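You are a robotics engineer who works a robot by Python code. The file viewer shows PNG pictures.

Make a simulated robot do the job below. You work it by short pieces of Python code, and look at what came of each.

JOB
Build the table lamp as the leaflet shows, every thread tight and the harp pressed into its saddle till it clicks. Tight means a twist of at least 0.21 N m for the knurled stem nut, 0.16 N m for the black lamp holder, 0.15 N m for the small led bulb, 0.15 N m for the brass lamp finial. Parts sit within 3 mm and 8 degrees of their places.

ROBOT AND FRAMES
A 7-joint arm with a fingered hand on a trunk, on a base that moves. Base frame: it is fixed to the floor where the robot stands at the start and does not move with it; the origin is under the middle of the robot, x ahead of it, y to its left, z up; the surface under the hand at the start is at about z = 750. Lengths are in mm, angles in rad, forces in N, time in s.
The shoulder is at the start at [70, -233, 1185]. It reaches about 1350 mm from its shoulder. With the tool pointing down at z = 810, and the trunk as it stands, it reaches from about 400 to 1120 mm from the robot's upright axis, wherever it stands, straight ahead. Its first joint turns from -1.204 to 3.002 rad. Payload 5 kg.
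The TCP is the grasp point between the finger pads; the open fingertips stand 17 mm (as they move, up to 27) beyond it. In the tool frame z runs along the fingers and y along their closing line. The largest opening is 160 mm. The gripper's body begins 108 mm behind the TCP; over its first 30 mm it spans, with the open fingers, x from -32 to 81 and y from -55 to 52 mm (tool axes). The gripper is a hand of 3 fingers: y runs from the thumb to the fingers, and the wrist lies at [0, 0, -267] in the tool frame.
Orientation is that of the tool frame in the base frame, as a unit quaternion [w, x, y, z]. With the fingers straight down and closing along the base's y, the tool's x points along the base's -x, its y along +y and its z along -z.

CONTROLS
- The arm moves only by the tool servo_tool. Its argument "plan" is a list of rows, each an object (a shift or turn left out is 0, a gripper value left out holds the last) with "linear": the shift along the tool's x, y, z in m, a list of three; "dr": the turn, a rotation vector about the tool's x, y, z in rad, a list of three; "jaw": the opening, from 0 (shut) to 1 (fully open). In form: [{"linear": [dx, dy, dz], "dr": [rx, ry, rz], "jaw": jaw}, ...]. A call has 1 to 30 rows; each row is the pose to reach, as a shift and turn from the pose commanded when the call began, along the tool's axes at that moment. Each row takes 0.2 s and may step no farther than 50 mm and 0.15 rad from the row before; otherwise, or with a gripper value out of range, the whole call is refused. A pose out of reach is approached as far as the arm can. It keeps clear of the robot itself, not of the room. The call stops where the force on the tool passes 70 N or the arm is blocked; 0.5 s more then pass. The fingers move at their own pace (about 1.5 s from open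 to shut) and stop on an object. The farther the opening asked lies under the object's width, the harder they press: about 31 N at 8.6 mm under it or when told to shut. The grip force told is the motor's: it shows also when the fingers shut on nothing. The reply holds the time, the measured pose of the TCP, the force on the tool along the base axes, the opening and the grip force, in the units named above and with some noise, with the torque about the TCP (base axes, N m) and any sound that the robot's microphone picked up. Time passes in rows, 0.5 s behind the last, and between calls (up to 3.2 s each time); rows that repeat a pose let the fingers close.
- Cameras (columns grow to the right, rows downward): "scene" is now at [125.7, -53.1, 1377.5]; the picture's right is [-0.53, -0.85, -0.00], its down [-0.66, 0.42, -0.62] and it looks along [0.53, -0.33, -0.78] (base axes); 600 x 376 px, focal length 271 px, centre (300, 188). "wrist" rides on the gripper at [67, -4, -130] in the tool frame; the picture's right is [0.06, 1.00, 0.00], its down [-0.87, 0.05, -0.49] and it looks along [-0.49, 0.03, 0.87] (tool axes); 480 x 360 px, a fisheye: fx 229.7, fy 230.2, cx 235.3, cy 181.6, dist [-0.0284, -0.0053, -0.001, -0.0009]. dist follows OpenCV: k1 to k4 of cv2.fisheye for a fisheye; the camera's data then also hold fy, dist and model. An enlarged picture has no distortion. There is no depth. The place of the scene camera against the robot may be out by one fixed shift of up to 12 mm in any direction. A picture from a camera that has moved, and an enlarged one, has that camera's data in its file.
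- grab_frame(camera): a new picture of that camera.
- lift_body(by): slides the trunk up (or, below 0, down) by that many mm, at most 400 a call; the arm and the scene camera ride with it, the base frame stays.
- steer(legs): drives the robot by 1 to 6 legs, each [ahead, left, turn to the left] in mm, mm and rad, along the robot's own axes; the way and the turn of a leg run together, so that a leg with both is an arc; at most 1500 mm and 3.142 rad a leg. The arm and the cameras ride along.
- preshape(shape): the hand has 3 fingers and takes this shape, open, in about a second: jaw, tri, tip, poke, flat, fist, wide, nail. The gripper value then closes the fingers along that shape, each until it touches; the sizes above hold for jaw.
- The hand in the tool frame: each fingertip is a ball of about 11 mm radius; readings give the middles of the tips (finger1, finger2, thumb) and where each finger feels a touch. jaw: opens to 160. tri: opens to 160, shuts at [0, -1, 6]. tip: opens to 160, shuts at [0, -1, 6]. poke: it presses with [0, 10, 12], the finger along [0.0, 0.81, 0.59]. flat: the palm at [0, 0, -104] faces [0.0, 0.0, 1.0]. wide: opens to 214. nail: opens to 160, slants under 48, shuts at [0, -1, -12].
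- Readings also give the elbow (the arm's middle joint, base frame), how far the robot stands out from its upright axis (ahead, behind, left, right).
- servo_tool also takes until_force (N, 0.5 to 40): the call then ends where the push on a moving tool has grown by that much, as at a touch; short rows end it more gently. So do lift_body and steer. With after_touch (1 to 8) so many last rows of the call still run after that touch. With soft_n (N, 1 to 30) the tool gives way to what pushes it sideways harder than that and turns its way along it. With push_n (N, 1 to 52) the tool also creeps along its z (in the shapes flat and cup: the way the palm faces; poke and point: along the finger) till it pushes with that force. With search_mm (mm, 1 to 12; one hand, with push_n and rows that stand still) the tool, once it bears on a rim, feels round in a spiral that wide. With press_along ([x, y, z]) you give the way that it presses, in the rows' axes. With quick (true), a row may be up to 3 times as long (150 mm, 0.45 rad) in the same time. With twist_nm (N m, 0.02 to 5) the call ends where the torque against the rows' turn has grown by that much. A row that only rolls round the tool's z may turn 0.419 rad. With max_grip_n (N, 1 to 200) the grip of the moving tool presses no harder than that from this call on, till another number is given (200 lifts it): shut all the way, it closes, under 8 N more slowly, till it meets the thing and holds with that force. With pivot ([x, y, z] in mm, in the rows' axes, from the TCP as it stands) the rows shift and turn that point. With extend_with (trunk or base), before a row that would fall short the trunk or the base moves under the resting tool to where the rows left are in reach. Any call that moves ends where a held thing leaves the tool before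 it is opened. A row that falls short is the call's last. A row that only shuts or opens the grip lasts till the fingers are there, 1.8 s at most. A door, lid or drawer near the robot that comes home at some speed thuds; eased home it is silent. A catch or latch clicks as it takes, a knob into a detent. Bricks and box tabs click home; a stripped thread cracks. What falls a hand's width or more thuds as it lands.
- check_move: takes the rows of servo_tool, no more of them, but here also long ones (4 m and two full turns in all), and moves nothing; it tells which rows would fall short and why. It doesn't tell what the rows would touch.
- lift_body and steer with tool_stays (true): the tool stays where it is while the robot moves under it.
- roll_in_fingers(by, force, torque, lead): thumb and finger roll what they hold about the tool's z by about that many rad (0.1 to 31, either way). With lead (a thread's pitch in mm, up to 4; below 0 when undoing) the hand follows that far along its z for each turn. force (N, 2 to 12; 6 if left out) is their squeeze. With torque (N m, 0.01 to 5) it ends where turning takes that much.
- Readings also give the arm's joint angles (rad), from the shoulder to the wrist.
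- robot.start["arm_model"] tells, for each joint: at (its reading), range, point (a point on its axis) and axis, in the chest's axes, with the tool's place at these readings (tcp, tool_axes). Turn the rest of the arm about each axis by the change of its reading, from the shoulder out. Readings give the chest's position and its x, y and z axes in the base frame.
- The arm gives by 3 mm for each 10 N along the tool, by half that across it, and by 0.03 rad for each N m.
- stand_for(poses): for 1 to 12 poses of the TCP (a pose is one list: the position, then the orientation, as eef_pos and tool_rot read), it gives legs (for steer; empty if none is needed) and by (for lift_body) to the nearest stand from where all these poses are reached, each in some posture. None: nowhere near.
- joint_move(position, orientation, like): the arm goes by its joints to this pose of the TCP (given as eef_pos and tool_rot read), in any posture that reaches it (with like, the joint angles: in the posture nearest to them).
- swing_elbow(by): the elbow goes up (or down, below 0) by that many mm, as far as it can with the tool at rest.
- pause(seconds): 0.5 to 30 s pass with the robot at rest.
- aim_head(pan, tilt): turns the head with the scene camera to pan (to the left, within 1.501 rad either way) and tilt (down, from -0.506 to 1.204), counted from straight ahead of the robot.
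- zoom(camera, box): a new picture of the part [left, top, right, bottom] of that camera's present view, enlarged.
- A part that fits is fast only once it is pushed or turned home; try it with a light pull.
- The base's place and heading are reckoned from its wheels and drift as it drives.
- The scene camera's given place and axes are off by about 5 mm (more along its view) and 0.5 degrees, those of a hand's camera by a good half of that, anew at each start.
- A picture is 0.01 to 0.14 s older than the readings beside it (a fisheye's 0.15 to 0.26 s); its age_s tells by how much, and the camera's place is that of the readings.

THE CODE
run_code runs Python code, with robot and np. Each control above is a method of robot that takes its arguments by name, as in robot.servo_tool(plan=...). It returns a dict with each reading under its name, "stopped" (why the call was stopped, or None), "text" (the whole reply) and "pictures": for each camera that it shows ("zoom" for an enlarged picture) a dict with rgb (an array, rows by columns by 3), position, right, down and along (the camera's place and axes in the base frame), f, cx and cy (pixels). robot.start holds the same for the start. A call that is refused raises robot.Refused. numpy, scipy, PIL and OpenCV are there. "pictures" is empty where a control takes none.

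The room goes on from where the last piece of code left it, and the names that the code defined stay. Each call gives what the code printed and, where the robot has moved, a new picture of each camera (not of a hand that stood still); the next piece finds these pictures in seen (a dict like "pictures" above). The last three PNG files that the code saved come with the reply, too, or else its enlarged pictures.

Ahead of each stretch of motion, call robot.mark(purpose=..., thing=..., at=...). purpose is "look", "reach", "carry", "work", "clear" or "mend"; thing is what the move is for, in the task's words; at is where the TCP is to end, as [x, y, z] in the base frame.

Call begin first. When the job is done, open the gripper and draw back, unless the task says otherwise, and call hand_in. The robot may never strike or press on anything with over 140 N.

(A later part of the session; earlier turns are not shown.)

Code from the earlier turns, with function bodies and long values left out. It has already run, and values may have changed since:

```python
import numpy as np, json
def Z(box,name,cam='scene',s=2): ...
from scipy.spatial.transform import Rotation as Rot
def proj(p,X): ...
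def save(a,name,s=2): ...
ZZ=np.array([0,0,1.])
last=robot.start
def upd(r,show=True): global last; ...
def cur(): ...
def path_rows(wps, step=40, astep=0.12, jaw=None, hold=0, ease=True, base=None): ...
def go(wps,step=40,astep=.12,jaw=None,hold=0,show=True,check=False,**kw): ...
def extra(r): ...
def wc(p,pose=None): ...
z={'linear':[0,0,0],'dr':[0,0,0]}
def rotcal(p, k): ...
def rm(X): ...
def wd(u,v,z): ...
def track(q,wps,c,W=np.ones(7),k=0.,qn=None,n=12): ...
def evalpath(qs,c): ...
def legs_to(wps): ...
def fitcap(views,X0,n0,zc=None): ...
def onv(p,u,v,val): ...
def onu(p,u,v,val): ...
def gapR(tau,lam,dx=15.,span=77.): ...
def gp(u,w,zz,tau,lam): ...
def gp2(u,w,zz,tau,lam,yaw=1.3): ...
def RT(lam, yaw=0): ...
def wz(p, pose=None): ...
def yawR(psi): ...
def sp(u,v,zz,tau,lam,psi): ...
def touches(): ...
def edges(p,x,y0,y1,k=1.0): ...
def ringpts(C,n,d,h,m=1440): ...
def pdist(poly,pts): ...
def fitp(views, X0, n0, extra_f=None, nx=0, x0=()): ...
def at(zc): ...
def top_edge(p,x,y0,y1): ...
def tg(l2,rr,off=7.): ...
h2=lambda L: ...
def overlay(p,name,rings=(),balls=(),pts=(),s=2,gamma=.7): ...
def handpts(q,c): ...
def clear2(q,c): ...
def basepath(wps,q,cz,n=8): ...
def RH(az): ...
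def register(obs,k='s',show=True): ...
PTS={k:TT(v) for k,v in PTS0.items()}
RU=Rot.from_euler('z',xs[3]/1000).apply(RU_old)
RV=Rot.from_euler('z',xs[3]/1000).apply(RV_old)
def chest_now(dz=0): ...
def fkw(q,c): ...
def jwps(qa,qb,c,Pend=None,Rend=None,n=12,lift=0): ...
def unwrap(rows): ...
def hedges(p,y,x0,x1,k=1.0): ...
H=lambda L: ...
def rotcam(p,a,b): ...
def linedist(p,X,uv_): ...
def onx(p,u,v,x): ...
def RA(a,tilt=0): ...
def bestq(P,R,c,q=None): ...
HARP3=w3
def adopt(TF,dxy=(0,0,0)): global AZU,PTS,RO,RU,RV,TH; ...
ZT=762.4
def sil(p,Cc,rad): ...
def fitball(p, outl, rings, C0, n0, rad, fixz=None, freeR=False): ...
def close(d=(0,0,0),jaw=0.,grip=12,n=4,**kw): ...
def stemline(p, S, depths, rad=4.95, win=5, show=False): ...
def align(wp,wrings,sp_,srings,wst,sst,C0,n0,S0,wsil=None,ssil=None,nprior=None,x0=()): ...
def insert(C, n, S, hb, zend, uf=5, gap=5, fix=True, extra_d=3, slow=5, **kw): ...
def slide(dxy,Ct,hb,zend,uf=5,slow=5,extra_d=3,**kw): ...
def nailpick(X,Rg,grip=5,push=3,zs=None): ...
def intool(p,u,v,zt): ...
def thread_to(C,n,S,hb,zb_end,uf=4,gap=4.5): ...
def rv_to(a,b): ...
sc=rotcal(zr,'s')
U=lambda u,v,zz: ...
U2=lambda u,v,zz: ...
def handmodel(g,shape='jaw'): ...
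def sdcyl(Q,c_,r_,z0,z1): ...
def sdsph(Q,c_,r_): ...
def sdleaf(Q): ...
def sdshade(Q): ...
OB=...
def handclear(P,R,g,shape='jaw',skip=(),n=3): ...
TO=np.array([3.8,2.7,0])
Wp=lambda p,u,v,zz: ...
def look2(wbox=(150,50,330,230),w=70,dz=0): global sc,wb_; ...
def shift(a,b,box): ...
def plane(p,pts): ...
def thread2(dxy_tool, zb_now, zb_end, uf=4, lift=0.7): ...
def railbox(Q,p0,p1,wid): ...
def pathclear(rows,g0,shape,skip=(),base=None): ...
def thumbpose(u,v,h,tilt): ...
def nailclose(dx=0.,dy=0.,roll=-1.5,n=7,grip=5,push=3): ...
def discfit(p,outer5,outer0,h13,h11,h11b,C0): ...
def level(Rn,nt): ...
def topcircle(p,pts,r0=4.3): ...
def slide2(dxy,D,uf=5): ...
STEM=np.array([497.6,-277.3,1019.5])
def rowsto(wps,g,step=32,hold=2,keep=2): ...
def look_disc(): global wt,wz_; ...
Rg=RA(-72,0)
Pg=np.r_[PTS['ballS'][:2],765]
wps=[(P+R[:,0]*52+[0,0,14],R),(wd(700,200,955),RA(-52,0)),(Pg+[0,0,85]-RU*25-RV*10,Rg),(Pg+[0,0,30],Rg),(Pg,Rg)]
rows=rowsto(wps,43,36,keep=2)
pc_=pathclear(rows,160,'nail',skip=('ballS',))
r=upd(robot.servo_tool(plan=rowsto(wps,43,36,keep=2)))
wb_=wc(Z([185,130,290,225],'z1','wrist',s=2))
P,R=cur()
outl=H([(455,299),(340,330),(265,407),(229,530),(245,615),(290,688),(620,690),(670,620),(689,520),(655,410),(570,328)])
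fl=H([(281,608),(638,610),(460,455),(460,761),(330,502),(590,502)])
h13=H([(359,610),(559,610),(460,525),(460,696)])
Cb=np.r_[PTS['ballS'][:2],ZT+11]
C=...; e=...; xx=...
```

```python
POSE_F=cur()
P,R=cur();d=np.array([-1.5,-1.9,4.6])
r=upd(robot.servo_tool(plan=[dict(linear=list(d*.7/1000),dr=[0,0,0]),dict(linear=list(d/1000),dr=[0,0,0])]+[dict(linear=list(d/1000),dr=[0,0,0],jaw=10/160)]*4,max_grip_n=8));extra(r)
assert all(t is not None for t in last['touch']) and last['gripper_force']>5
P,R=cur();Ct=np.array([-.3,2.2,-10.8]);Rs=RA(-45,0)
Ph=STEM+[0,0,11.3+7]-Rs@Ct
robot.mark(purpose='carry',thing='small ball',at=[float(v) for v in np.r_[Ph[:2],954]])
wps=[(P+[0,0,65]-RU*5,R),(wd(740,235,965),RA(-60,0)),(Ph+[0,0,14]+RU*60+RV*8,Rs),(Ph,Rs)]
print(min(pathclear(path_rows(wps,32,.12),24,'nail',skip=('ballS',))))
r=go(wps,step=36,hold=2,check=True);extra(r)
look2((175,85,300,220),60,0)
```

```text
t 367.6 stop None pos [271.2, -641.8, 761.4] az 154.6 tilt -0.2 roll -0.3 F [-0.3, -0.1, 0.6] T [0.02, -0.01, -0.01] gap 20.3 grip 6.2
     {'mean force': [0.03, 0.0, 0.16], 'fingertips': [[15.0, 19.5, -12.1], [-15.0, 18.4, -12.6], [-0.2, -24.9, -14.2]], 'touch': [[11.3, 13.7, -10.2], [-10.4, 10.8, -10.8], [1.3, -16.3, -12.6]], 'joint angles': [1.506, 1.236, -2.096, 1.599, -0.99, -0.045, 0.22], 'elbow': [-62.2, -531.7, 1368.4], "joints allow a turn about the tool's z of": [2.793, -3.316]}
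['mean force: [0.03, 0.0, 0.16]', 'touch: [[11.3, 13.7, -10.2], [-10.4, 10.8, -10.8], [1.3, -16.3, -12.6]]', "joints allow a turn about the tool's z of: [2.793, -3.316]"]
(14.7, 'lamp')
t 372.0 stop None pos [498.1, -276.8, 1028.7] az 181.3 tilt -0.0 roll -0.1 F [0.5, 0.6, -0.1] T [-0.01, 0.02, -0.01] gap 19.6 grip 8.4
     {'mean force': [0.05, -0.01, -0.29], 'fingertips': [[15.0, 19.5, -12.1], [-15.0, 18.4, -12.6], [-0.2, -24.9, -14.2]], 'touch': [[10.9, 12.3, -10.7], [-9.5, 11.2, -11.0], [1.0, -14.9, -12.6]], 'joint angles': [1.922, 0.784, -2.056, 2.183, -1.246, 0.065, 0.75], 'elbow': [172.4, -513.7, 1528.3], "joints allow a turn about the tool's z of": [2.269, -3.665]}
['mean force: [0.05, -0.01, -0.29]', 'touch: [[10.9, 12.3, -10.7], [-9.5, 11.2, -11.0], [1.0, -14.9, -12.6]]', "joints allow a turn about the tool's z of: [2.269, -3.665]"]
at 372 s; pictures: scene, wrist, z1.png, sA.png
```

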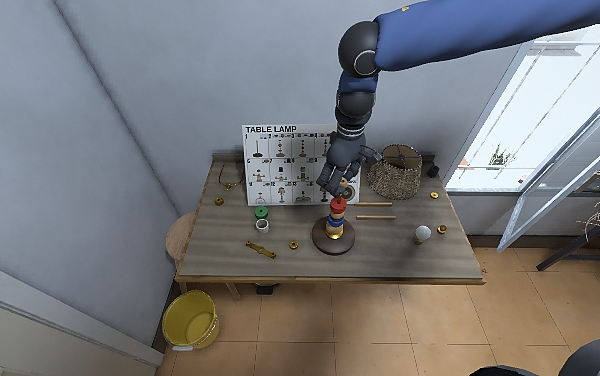

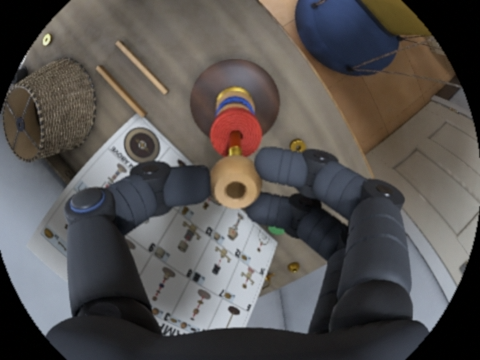

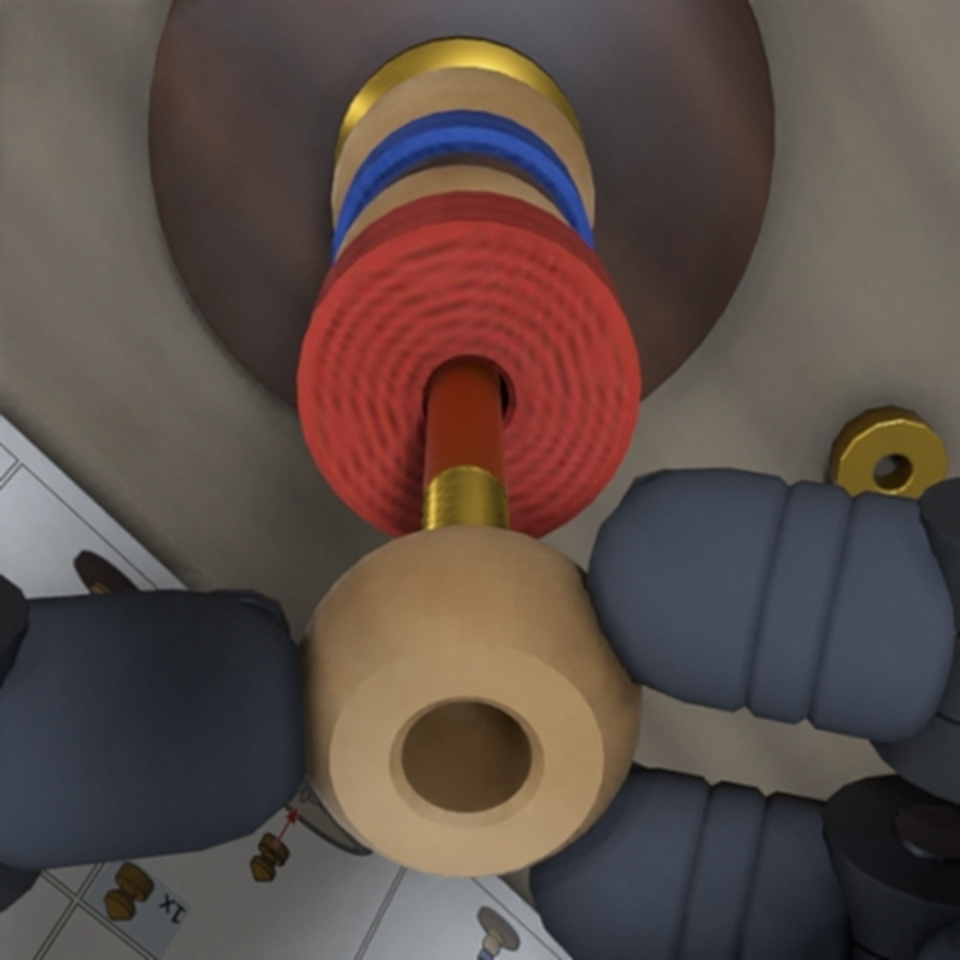

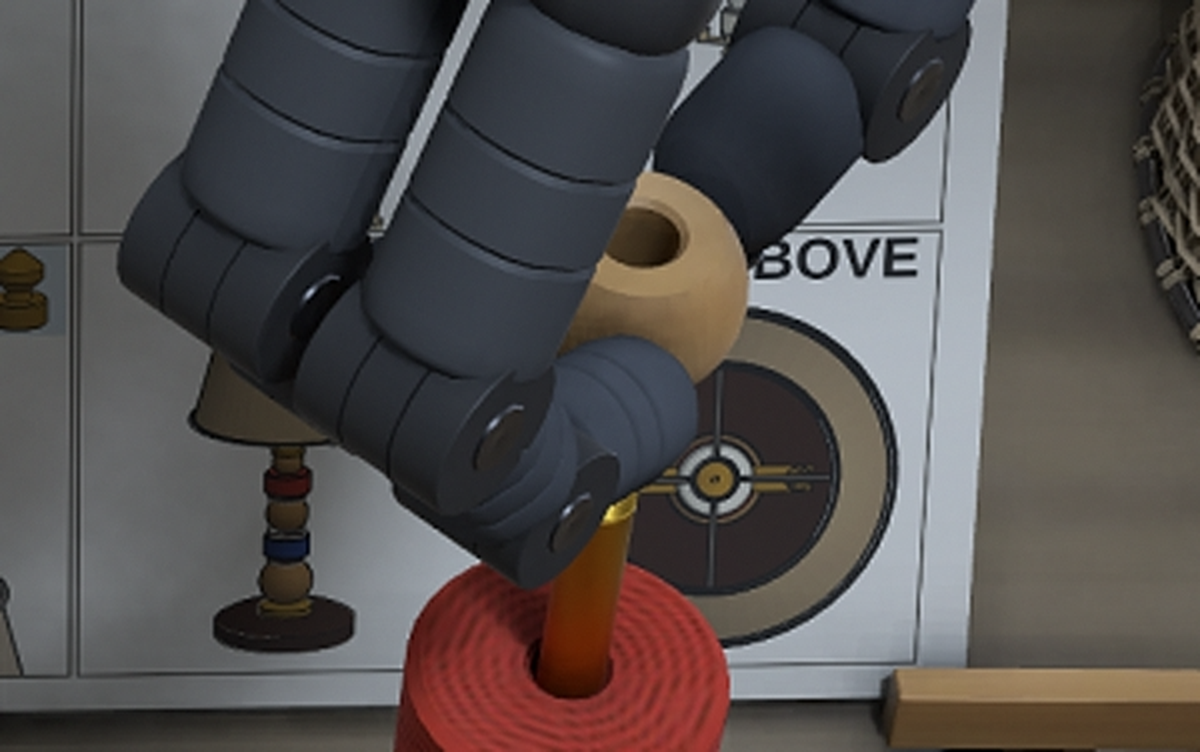

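```python
P,R=cur()
wst=H([(465.5,450),(466.5,520)]);sst=H([(587,600),(575,670)])
wo=H([(470,525),(390,545),(330,592),(303,650),(330,805),(545,540),(585,572),(641,700),(632,760),(600,815)])
wf_=H([(330,760),(604,762),(467,643),(467,877),(370,678),(565,679)]);wh=H([(390,760),(543,760),(467,696),(467,827)])
so=H([(735,235),(748,290),(735,345),(700,381)]);sh=H([(688,235),(645,200),(640,273)]);sh2=H([(680,238),(640,267),(650,209)]);sf=H([(655,171),(721,238),(650,296)])
C,n,S=align(wb_,[(23.55,11.26,wf_),(13.2,11.26,wh)],sc,[(13.2,11.26,sh),(11.2,10.26,sh2),(23.55,11.26,sf)],wst,sst,P+R@Ct,ZZ,STEM,wsil=(16.15,0,wo),ssil=(16.15,0,so))
X=Wp(wb_,470,400,953.5);print('in tool',R.T@(C-P),'n',n*100,'S',S,'S-C',R.T@(S-C),'red hole',X)
assert np.linalg.norm(X[:2]-S[:2])<2.5 and n[2]>.99
Ct=thread_to(C,n,S,11.26,950,uf=4)
```

```text
res [-0.5 -0.3  0.1 -1.2  0.3  0.2 -0.4  0.2 -0.7  0.1  0.2 -0.5  0.4 -1.1 -0.6  1.5 -0.6 -0.9 -0.1  0.1 -0.6  0.8 -2.1 -0.8  0.7 -0.6 -0.7  2.2  0.7
  0.1  0.2  0.9 -0.7 -0.1  0.1 -0.   0.  -0.  -0.1] scene rot [-1.1 -3. ] []
in tool [ 0.31  0.17 -8.42] n [-0.24 -1.11 99.99] S [ 496.06 -276.86 1019.5 ] S-C [ 1.72 -0.16 17.62] red hole [ 496.54 -276.18  953.5 ]
t 374.0 stop stopped in row 8: the force on the tool changed by as much as was asked; the commanded pose now lies on the row's line, as far along as the tool got pos [496.2, -279.5, 1018.7] az 181.1 tilt -0.0 roll -0.6 F [0.6, 0.7, -0.1] T [0.03, 0.01, -0.01] gap 19.7 grip 8.2
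     {'fingertips': [[15.0, 19.5, -12.1], [-15.0, 18.4, -12.6], [-0.2, -24.9, -14.2]], 'touch': [[11.0, 13.6, -9.7], [-10.3, 11.0, -12.3], [0.8, -15.1, -12.1]], 'joint angles': [1.909, 0.785, -2.061, 2.183, -1.246, 0.044, 0.75], 'elbow': [176.0, -510.6, 1521.3], "joints allow a turn about the tool's z of": [2.269, -3.665], 'stopped in row 8': "the force on the tool changed by as much as was asked; the commanded pose now lies on the row's line, as far along as the tool got"}
['touch: [[11.0, 13.6, -9.7], [-10.3, 11.0, -12.3], [0.8, -15.1, -12.1]]', "joints allow a turn about the tool's z of: [2.269, -3.665]", "stopped in row 8: the force on the tool changed by as much as was asked; the commanded pose now lies on the row's line, as far along as the tool got"]
rows 13 bottom z 1015.9 want 950 stem top in tool [ 0.08  2.63 -0.83]
at 374 s; pictures: scene, wrist
```

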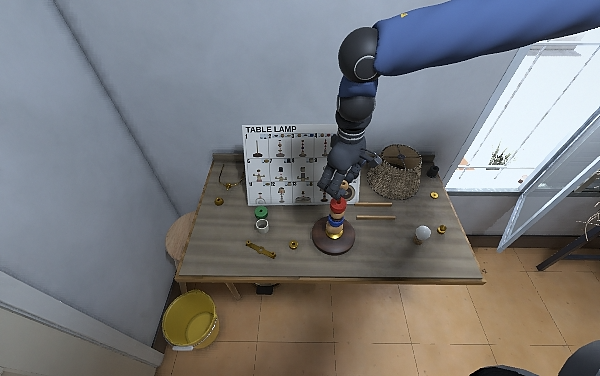

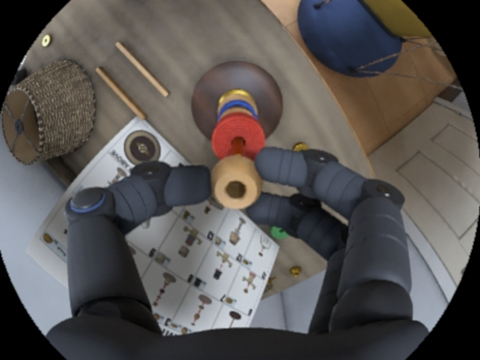

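```python
look2((175,85,300,220),60,0)
```

```text
at 374 s; pictures: z1.png, sA.png
```

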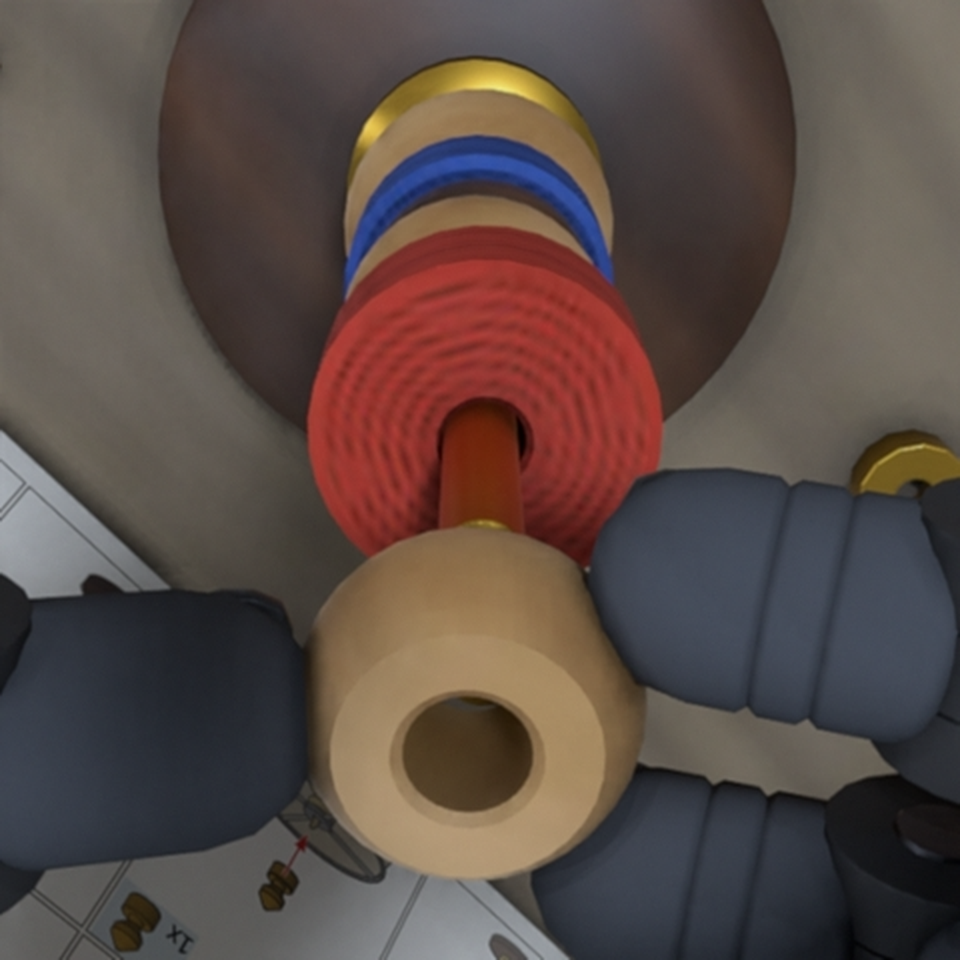

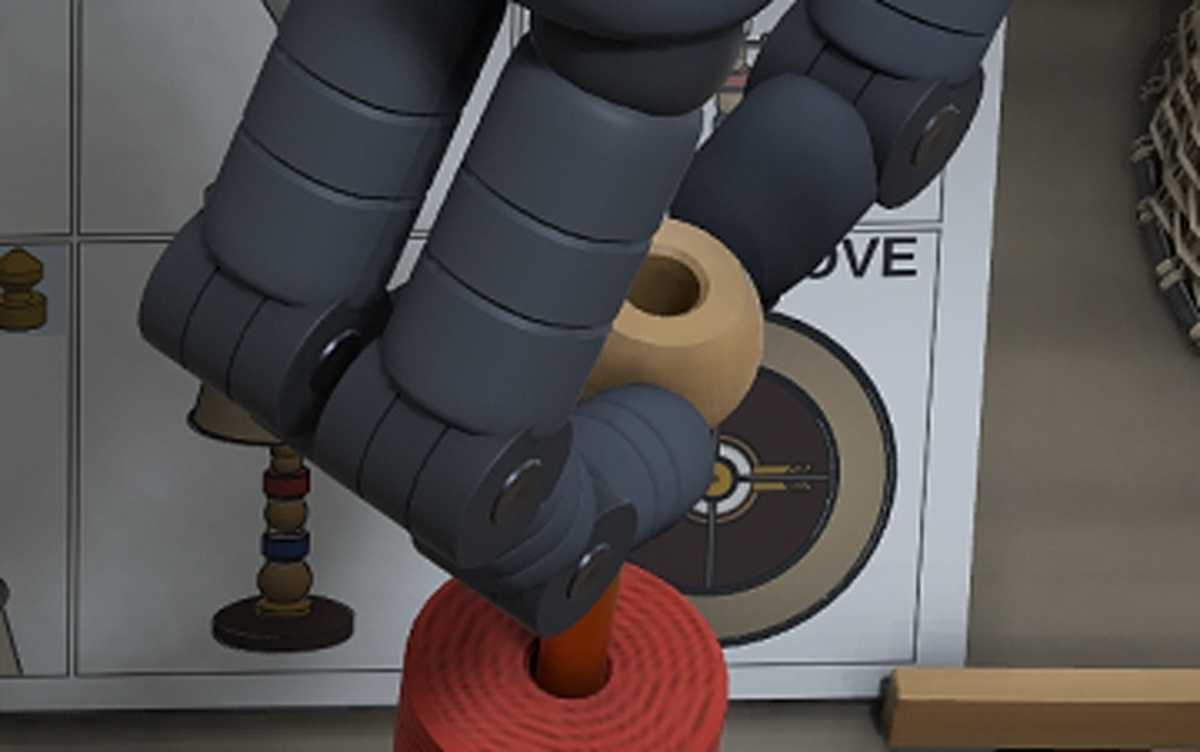

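```python
P,R=cur()
wst=H([(481,450),(481.5,520)]);sst=H([(587,600),(575,670)])
wo=H([(475,526),(392,547),(333,592),(306,650),(332,805),(548,541),(587,572),(645,705),(636,765),(603,817),(470,880)])
wf_=H([(331,755),(605,758),(468,635),(370,672),(566,673)]);wh=H([(391,756),(544,757),(468,691),(468,826)])
so=H([(752,285),(764,338),(750,392),(716,427)]);sh=H([(708,284),(665,247),(660,321)]);sh2=H([(700,286),(660,315),(670,256)]);sf=H([(672,218),(741,285),(668,345)])
C,n,S=align(wb_,[(23.55,11.26,wf_),(13.2,11.26,wh)],sc,[(13.2,11.26,sh),(11.2,10.26,sh2),(23.55,11.26,sf)],wst,sst,P+R@Ct,ZZ,STEM,wsil=(16.15,0,wo),ssil=(16.15,0,so))
X=Wp(wb_,487,442,953.5);print('in tool',R.T@(C-P),'n',n*100,'S',S,'S-C',R.T@(S-C),'red hole',X,'S-bottom',R.T@(S-C+11.26*n))
```

```text
res [-0.2  0.1 -0.2  0.6  0.1 -0.2  0.3 -0.3  0.1  0.3 -0.6  0.8 -0.8 -0.8  1.4 -0.8 -0.9  0.4 -0.3  1.4 -0.4  0.6 -1.9 -0.8  0.8 -0.9 -0.6  1.9  0.7
 -0.4  0.2  0.8 -0.3  0.  -0.  -0.   0.  -0.  -0.1] scene rot [-0.8 -3.8] []
in tool [ 0.42  0.48 -8.91] n [-5.03 -2.92 99.83] S [ 497.16 -277.74 1019.5 ] S-C [-1.41  1.25  8.09] red hole [ 497.04 -276.92  953.5 ] S-bottom [-0.84  0.82 -3.15]
at 374 s; pictures: none, as the robot has not moved
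```

```python
thread2((-1.25,1.15),1016.4,950.5,uf=6,lift=.3)
```

```text
t 378.6 stop stopped in row 12: the force on the tool changed by as much as was asked; the commanded pose now lies on the row's line, as far along as the tool got pos [499.1, -279.1, 956.0] az 181.1 tilt -0.1 roll -0.7 F [-1.3, 1.1, 3.3] T [-0.03, 0.0, -0.01] gap 20.2 grip 8.5
     {'fingertips': [[15.0, 19.5, -12.1], [-15.0, 18.4, -12.6], [-0.6, -23.9, -13.5]], 'touch': [[12.0, 12.6, -11.4], [-10.0, 10.5, -11.1], [0.9, -14.8, -12.5]], 'joint angles': [1.817, 0.764, -2.094, 2.145, -1.192, -0.049, 0.726], 'elbow': [190.0, -515.3, 1484.4], "joints allow a turn about the tool's z of": [2.269, -3.665], 'stopped in row 12': "the force on the tool changed by as much as was asked; the commanded pose now lies on the row's line, as far along as the tool got"}
['touch: [[12.0, 12.6, -11.4], [-10.0, 10.5, -11.1], [0.9, -14.8, -12.5]]', "joints allow a turn about the tool's z of: [2.269, -3.665]", "stopped in row 12: the force on the tool changed by as much as was asked; the commanded pose now lies on the row's line, as far along as the tool got"]
went down 62.7 of 65.9
at 379 s; pictures: scene, wrist
```

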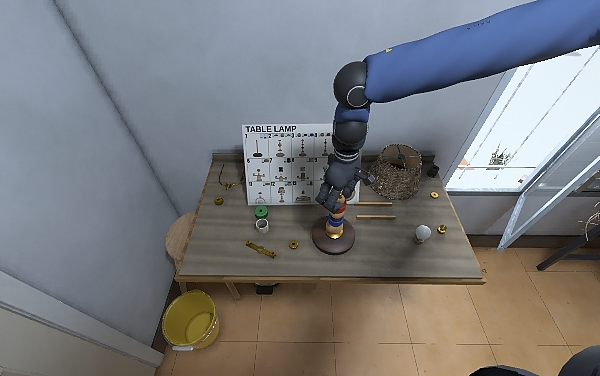

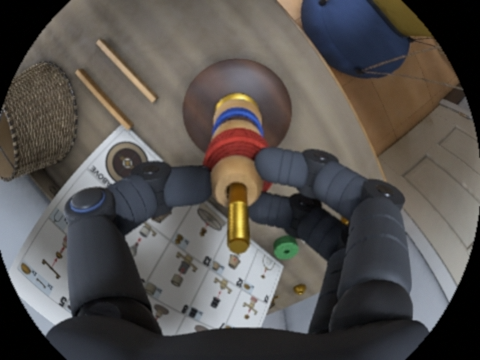

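```python
OB.pop('ballS');STK=977
hz=Z([205,155,255,200],'hz',s=2);hs=rotcal(hz,'s')
print(hz['rgb'].shape,np.array(proj(hs,PTS['neck']))*2)
wh_=HARP3
for nm,uv_,zz in [('stud tip',(712,772),ZT+8),('boss',(668,762),ZT+12),('footR',(288,574),ZT+2),('footL',(482,832),ZT+2),('cornerL',(675,854),ZT+6),('cornerR',(490,609),ZT+5)]:
    print(nm,rm(Wp(wh_,*uv_,zz)+TO).round(1))
print('neck',rm(Wp(wh_,834,836,778)+TO),rm(PTS['neck']))
```

```text
(376, 600, 3) [[387.96 735.71]]
stud tip [ 86.6 404.5 770.4]
boss [ 90.2 421.8 774.4]
footR [144.7 554.4 764.4]
footL [ 47.7 558.6 764.4]
cornerL [ 45.5 451.4 768.4]
cornerR [139.9 470.9 767.4]
neck [ 63.98 349.1  778.  ] [ 63.02 348.89 778.39]
at 379 s; pictures: hz.png
```

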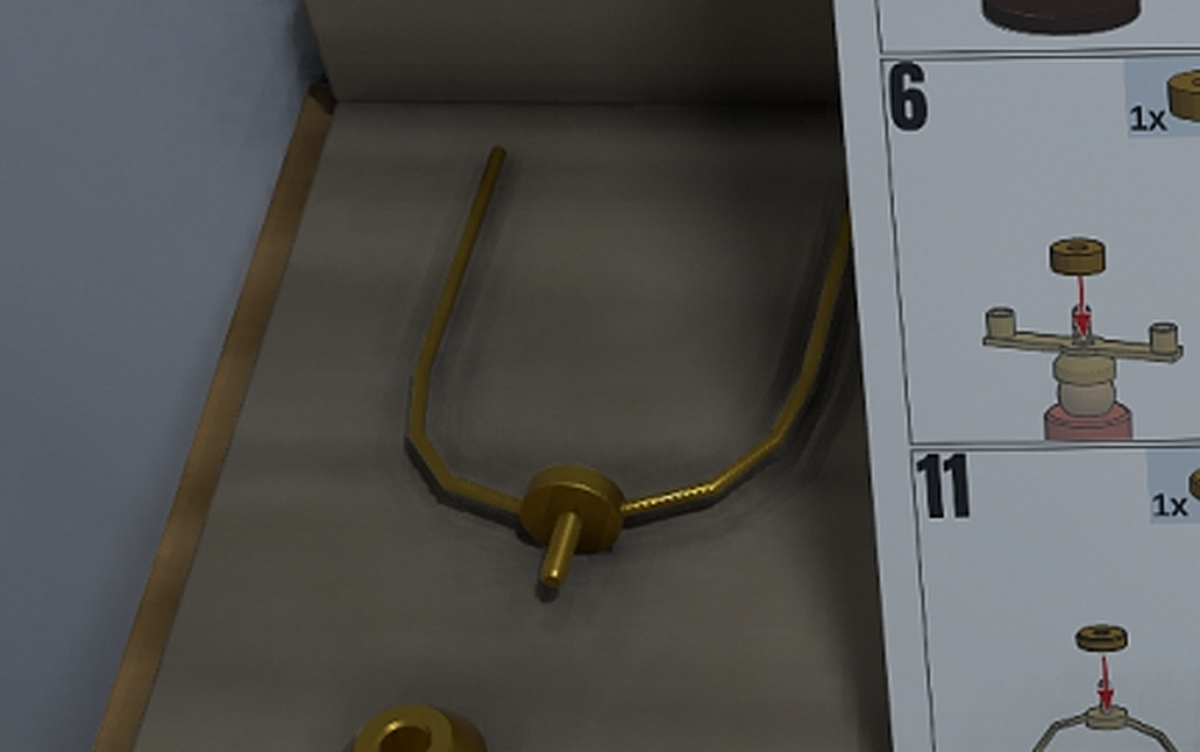

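```python
def sdseg(Q,a,b,r_):
    a=np.array(a,float);d=np.array(b,float)-a;t=np.clip((Q-a)@d/(d@d),0,1);return np.linalg.norm(Q-a-t[:,None]*d,axis=1)-r_
OB['harp']=lambda Q:np.minimum.reduce([sdseg(Q,(87,400,776),(90,422,775),3.5),sdsph(Q,(90,423,775),13),sdseg(Q,(60,432,773),(120,430,773),3),sdseg(Q,(45,455,770),(48,558,765),3),sdseg(Q,(140,455,770),(145,554,765),3)])
P,R=cur();Rg=RA(-70,0)
Ph=np.r_[PTS['neck'][:2],781]
wps=[(P+[0,0,40],R),(P+[0,0,76]-RU*45,R),(wd(230,225,975),RA(-58,0)),(Ph+[0,0,85]+RU*12-RV*22,Rg),(Ph,Rg)]
rows=[dict(z,jaw=44/160),dict(z,jaw=44/160)]+rowsto(wps,44,36,keep=0);pc_=pathclear(rows,20,'nail',skip=('neck',));print(pc_,robot.check_move(plan=rows)['text'][:30])
assert min(pc_[3:])[0]>6
robot.mark(purpose='clear',thing='small ball',at=[float(v) for v in wps[1][0]])
r=upd(robot.servo_tool(plan=[dict(z,jaw=44/160)]))
robot.mark(purpose='reach',thing='brass neck cap',at=[float(v) for v in np.r_[Ph[:2],ZT]])
r=upd(robot.servo_tool(plan=rowsto(wps,44,36,keep=0)));extra(r)
wb_=wc(Z([185,120,290,215],'z1','wrist',s=2));save(np.clip((wb_['rgb']/255.)**.6*290,0,255),'z1',2)
wharp=wc(Z([100,190,290,330],'z2','wrist',s=2));POSE_H=cur()
```

```text
[(-6.6, 'lamp'), (-5.2, 'lamp'), (1.4, 'lamp'), (14.9, 'lamp'), (21.4, 'lamp'), (41.5, 'lamp'), (62.6, 'lamp'), (84.9, 'lamp'), (106.8, 'lamp'), (133.1, 'lamp'), (125.3, 'leaflet'), (112.5, 'leaflet'), (94.5, 'leaflet'), (75.4, 'leaflet'), (55.4, 'leaflet'), (37.4, 'leaflet'), (27.2, 'leaflet'), (27.4, 'leaflet'), (31.5, 'leaflet'), (33.3, 'leaflet'), (28.8, 'harp'), (28.8, 'harp'), (28.8, 'harp')] every row is in reach
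fingerti
t 379.7 stop None pos [497.9, -279.0, 954.8] az 181.1 tilt -0.1 roll -0.7 F [-0.4, 0.3, -0.1] T [0.03, 0.01, 0.0] gap 46.9 grip 0.2
     {'mean force': [-0.05, 0.9, 1.01], 'fingertips': [[14.9, 32.2, -10.6], [-15.9, 32.3, -12.0], [0.2, -35.5, -14.1]], 'joint angles': [1.817, 0.766, -2.094, 2.145, -1.192, -0.051, 0.726], 'elbow': [189.6, -512.3, 1483.2], "joints allow a turn about the tool's z of": [2.269, -3.665]}
t 384.7 stop None pos [905.5, -78.1, 780.0] az 156.2 tilt -0.0 roll 0.1 F [0.5, -0.5, -0.5] T [0.01, -0.03, 0.0] gap 42.9 grip 0.0
     {'mean force': [0.16, 0.01, 0.28], 'fingertips': [[14.9, 32.2, -10.6], [-15.9, 32.3, -12.0], [-0.1, -33.5, -12.7]], 'joint angles': [1.464, -0.072, -2.051, 1.035, -1.103, 0.138, 1.0], 'elbow': [542.7, -218.1, 1326.8], "joints allow a turn about the tool's z of": [2.269, -4.363]}
['mean force: [0.16, 0.01, 0.28]', "joints allow a turn about the tool's z of: [2.269, -4.363]"]
at 385 s; pictures: scene, wrist, z1.png, z2.png
```

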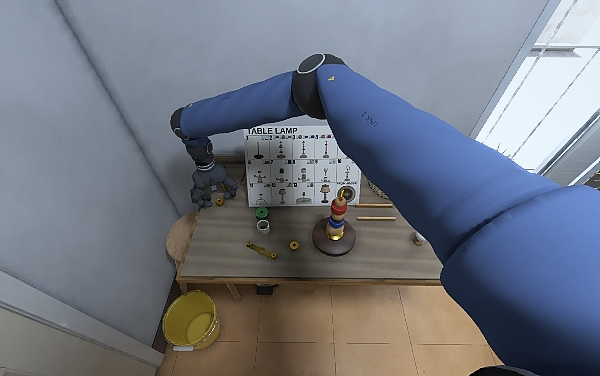

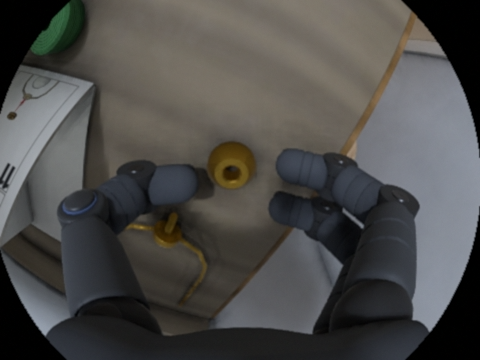

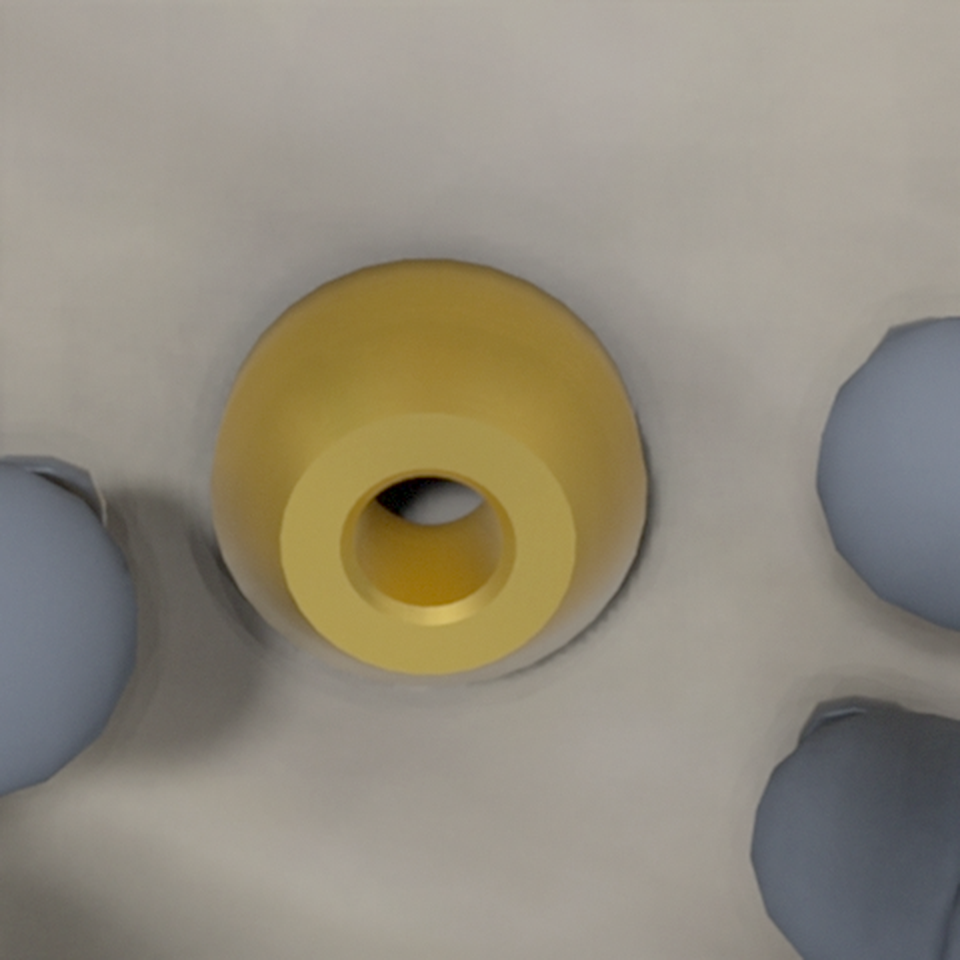

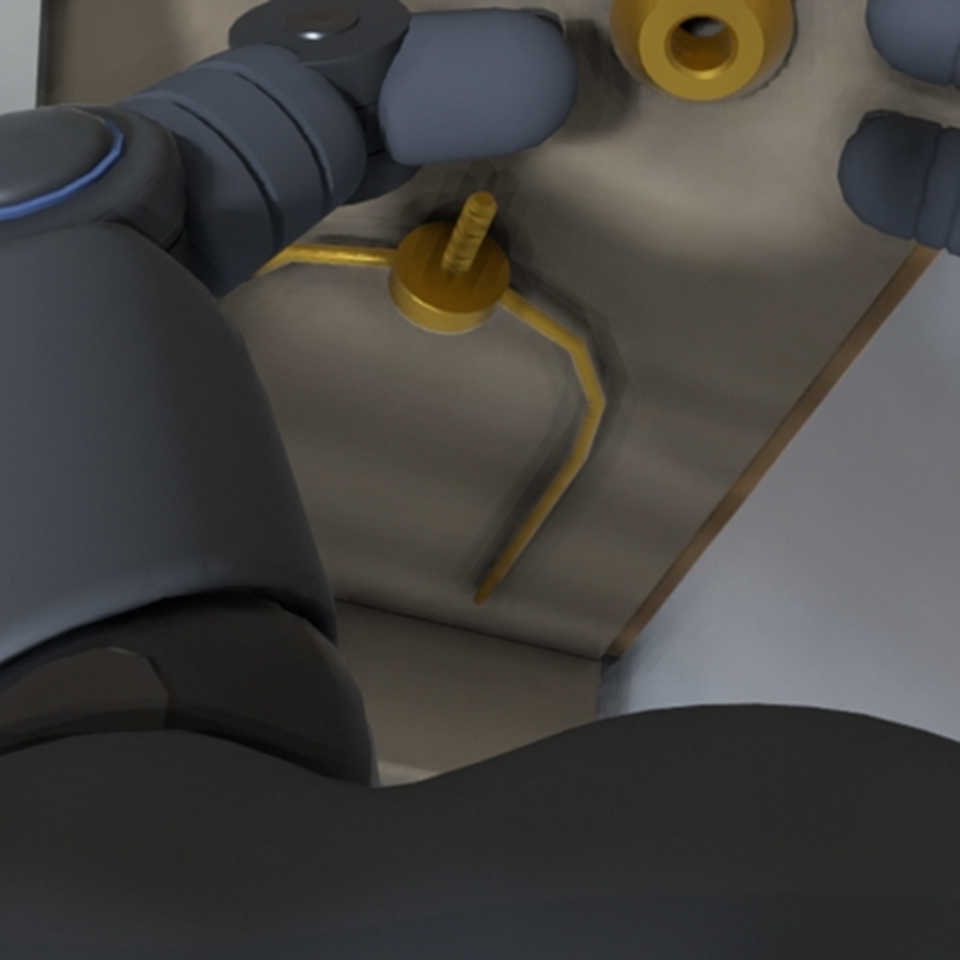

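```python
import inspect
X=Wp(wb_,428,547,778); print(X, rm(X)); print(cur())
```

```text
[904.53 -80.49 778.  ] [ 66.3  347.88 778.  ]
(array([905.5, -78.1, 780. ]), array([[-0.92,  0.4 ,  0.  ],
       [ 0.4 ,  0.92,  0.  ],
       [ 0.  ,  0.  , -1.  ]]))
at 385 s; pictures: none, as the robot has not moved
```

View z1.png

```text
The path z1.png is not an absolute path, it should start with `/`. Maybe you meant /z1.png?
```

```python
wb_=wc(Z([150,50,330,230],'z1','wrist',s=2))
s=robot.grab_frame(camera='scene')['pictures']['scene'];save(s['rgb'],'sc',2)
print(wb_['rgb'].shape, last)
```

```text
(480, 480, 3) {'stopped': None, 'text': "clock: 384.7\neef_pos: [905.5, -78.1, 780.0]\ntool_rot: [0.0, 0.206, 0.979, 0.001]\nforce: [0.5, -0.5, -0.5]\nmean force: [0.16, 0.01, 0.28]\nwrist_torque: [0.01, -0.03, 0.0]\nfinger_gap: 42.9\ngripper_force: 0.0\nshape: nail\nfingertips: [[14.9, 32.2, -10.6], [-15.9, 32.3, -12.0], [-0.1, -33.5, -12.7]]\njoint angles: [1.464, -0.072, -2.051, 1.035, -1.103, 0.138, 1.0]\nelbow: [542.7, -218.1, 1326.8]\njoints allow a turn about the tool's z of: [2.269, -4.363]\ntrunk travel left (down, up): [-787.0, 153.0]\nrobot x, y, heading: [107.4, 252.0, -0.577]\nstands out: [907.0, 280.0, 280.0, 309.0]\nchest position: [113.4, 250.0, 1404.7]\nchest axes: [[0.837, -0.5472, -0.0056], [0.5472, 0.837, 0.001], [0.0041, -0.0039, 1.0]]\nhead pan, tilt: [-0.199, 0.848]", 'clock': 384.7, 'eef_pos': [905.5, -78.1, 780.0], 'tool_rot': [0.0, 0.206, 0.979, 0.001], 'force': [0.5, -0.5, -0.5], 'mean force': [0.16, 0.01, 0.28], 'wrist_torque': [0.01, -0.03, 0.0], 'finger_gap': 42.9, 'gripper_force': 0.0, 'shape': 'nail', 'fingertips': [[14.9, 32.2, -10.6], [-15.9, 32.3, -12.0], [-0.1, -33.5, -12.7]], 'joint angles': [1.464, -0.072, -2.051, 1.035, -1.103, 0.138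, 1.0], 'elbow': [542.7, -218.1, 1326.8], "joints allow a turn about the tool's z of": [2.269, -4.363], 'trunk travel left (down, up)': [-787.0, 153.0], 'robot x, y, heading': [107.4, 252.0, -0.577], 'stands out': [907.0, 280.0, 280.0, 309.0], 'chest position': [113.4, 250.0, 1404.7], 'chest axes': [[0.837, -0.5472, -0.0056], [0.5472, 0.837, 0.001], [0.0041, -0.0039, 1.0]], 'head pan, tilt': [-0.199, 0.848], 'pictures': {}}
at 385 s; pictures: z1.png, sc.png
```

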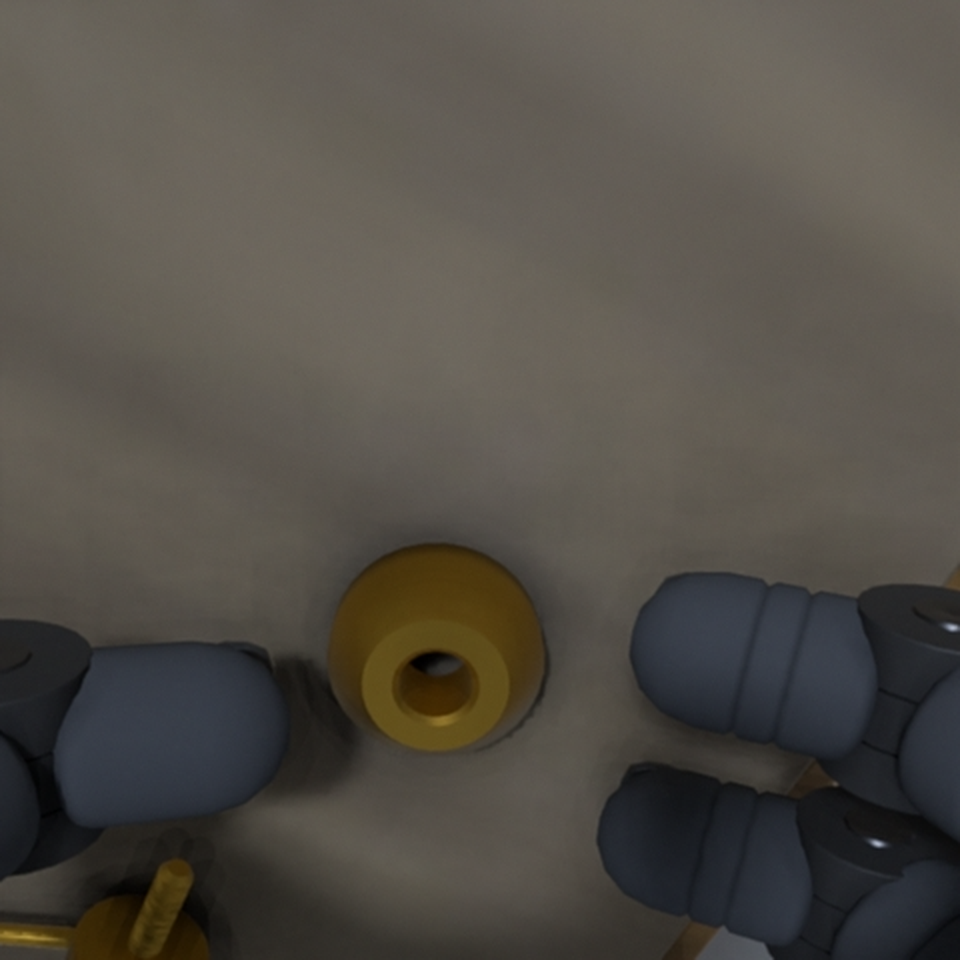

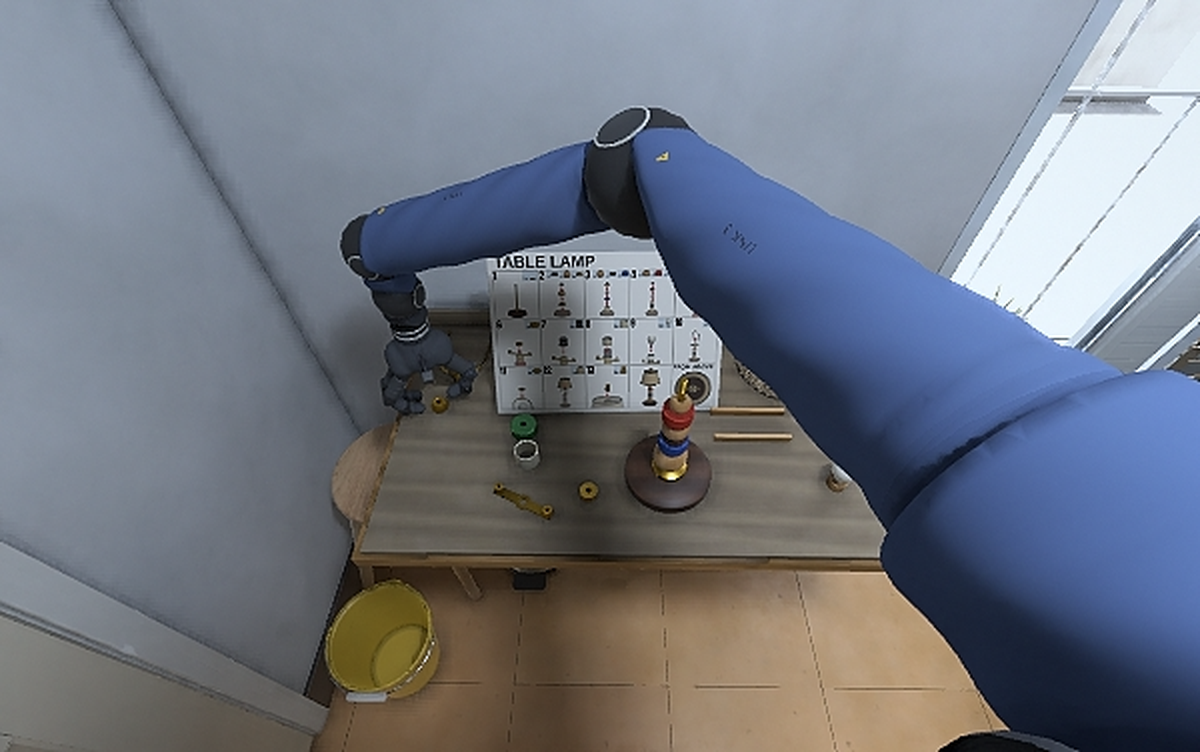

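```python
X2=Wp(wb_,436,686,778);print(X,X2)
_=Z([240,152,300,212],'l1',s=2)
_=Z([290,152,365,212],'l2',s=2)
import os;print(sorted(os.listdir('.')),os.getcwd())
```

```text
[904.53 -80.49 778.  ] [904.39 -80.39 778.  ]
['.link', '.mark', '.new', '.shown', 'a.png', 'b.png', 'c.png', 'hz.png', 'l1.png', 'l2.png', 'leaf.png', 'now.json', 'o1.png', 'o2.png', 'pics', 'printed.txt', 's6.png', 'sA.png', 'sS.png', 'sc.png', 'w0.png', 'w1.png', 'w2.png', 'w3.png', 'wA.png', 'wB.png', 'z1.png', 'z2.png', 'z3.png', 'za.png', 'zb.png', 'zb2.png', 'zc.png', 'zf.png', 'zr.png', 'zw.png'] /workdir/runs/start0
at 385 s; pictures: l1.png, l2.png
```

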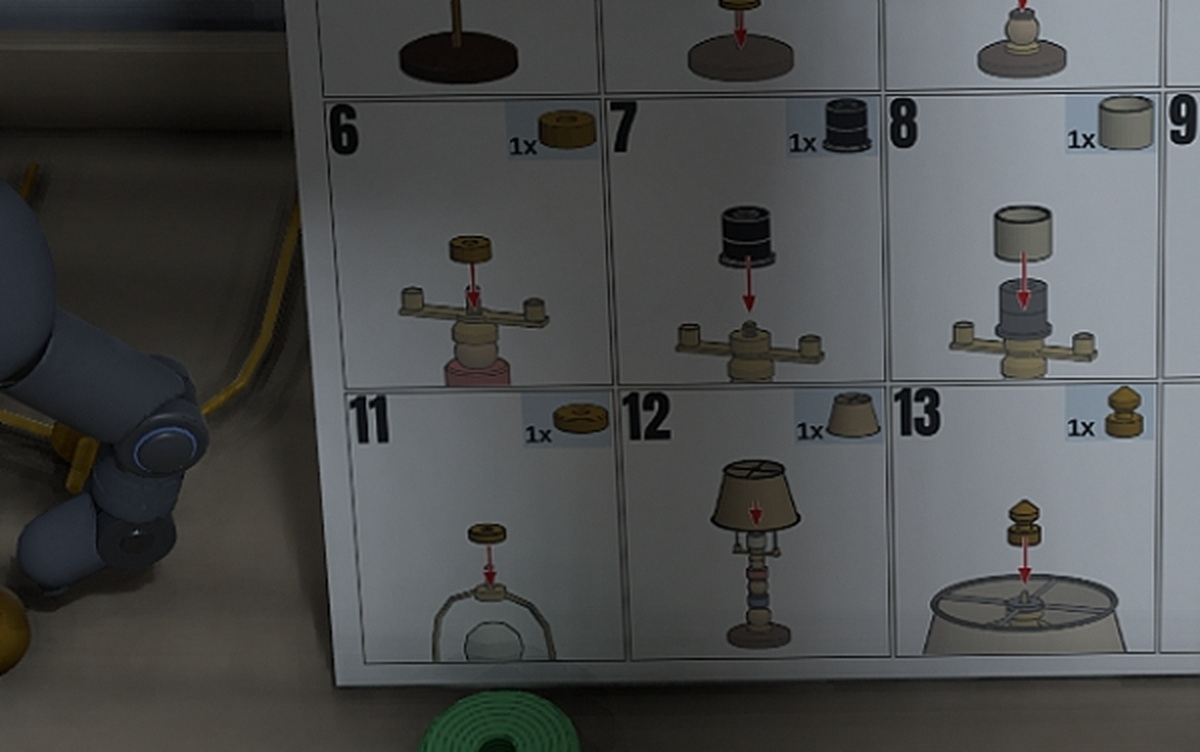

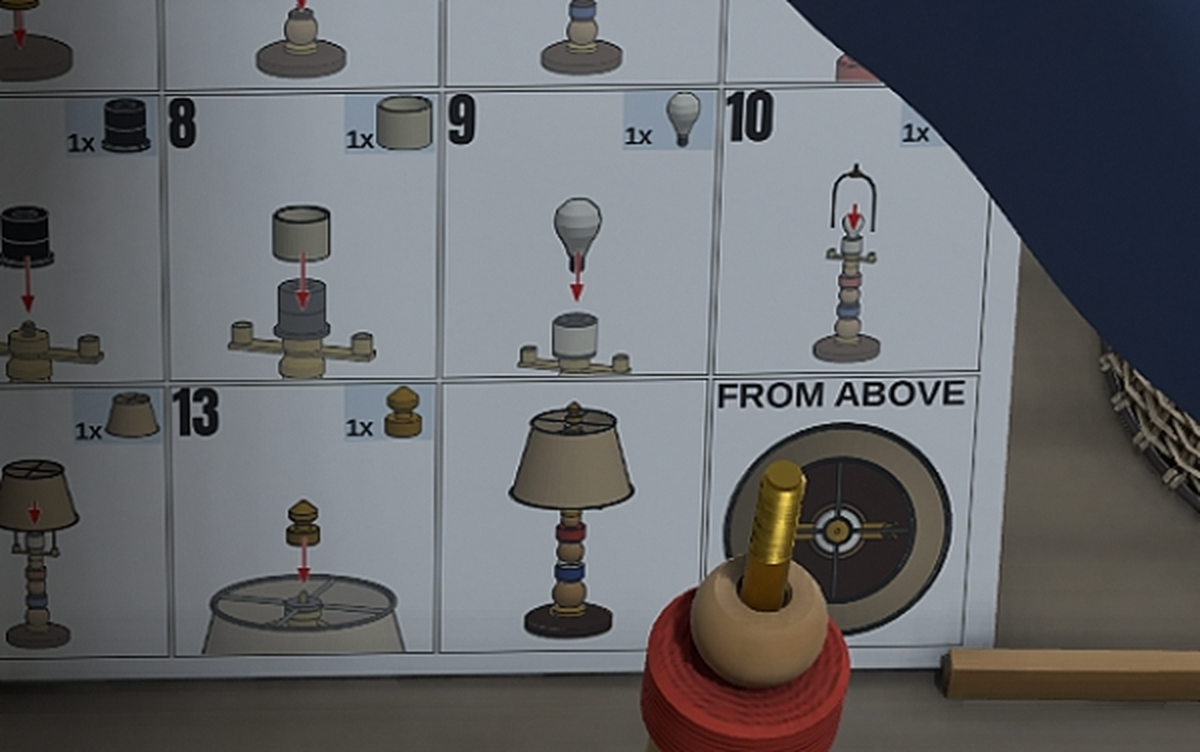

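```python
X=(X+X2)/2
Rn=RA(-70,0)@Rot.from_euler('x',-0.8,degrees=True).as_matrix()
robot.mark(purpose='reach',thing='brass neck cap',at=[float(X[0]),float(X[1]),761.])
go([(np.r_[X[:2],773],Rn),(np.r_[X[:2],763.5],Rn)],step=10,until_force=4)
nailclose(roll=0,n=6)
```

```text
t 385.9 stop None pos [904.6, -81.5, 764.5] az 156.5 tilt -0.1 roll 0.8 F [1.1, -0.8, -0.4] T [-0.01, 0.0, 0.0] gap 42.9 grip 0.1
     {'fingertips': [[14.9, 32.2, -10.6], [-15.9, 32.3, -12.0], [-0.1, -33.5, -12.7]], 'joint angles': [1.443, -0.068, -2.056, 1.019, -1.084, 0.131, 0.986], 'elbow': [538.2, -221.4, 1317.3], "joints allow a turn about the tool's z of": [2.269, -4.363]}
t 387.3 stop None pos [903.8, -79.6, 762.3] az 156.5 tilt -0.0 roll 0.7 F [0.4, 0.2, 2.5] T [-0.01, 0.0, -0.01] gap 42.9 grip 0.0
     {'mean force': [-0.07, 0.1, 0.85], 'fingertips': [[15.1, 32.8, -12.3], [-15.9, 32.3, -12.0], [-0.1, -33.5, -12.7]], 'touch': [[16.4, 25.7, -0.3], [-13.8, 27.7, -1.2], [-0.4, -34.4, -1.3]], 'joint angles': [1.438, -0.07, -2.056, 1.016, -1.082, 0.129, 0.984], 'elbow': [539.9, -220.5, 1314.5], "joints allow a turn about the tool's z of": [2.269, -4.363]}
['mean force: [-0.07, 0.1, 0.85]', 'touch: [[16.4, 25.7, -0.3], [-13.8, 27.7, -1.2], [-0.4, -34.4, -1.3]]', "joints allow a turn about the tool's z of: [2.269, -4.363]"]
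t 388.6 stop None pos [905.2, -81.2, 760.0] az 156.5 tilt -0.0 roll 0.7 F [-0.2, -0.7, 2.7] T [-0.03, -0.01, 0.01] gap 25.4 grip 4.8
     {'mean force': [-0.11, -0.2, 2.91], 'fingertips': [[15.6, 21.2, -10.9], [-14.7, 21.1, -12.2], [0.4, -27.0, -13.8]], 'touch': [[9.7, 14.3, -9.9], [-10.9, 14.9, -9.1], [0.2, -21.0, -6.2]], 'joint angles': [1.438, -0.072, -2.058, 1.011, -1.082, 0.131, 0.983], 'elbow': [538.1, -223.1, 1316.0], "joints allow a turn about the tool's z of": [2.269, -4.363]}
['mean force: [-0.11, -0.2, 2.91]', 'touch: [[9.7, 14.3, -9.9], [-10.9, 14.9, -9.1], [0.2, -21.0, -6.2]]', "joints allow a turn about the tool's z of: [2.269, -4.363]"]
at 389 s; pictures: scene, wrist
```

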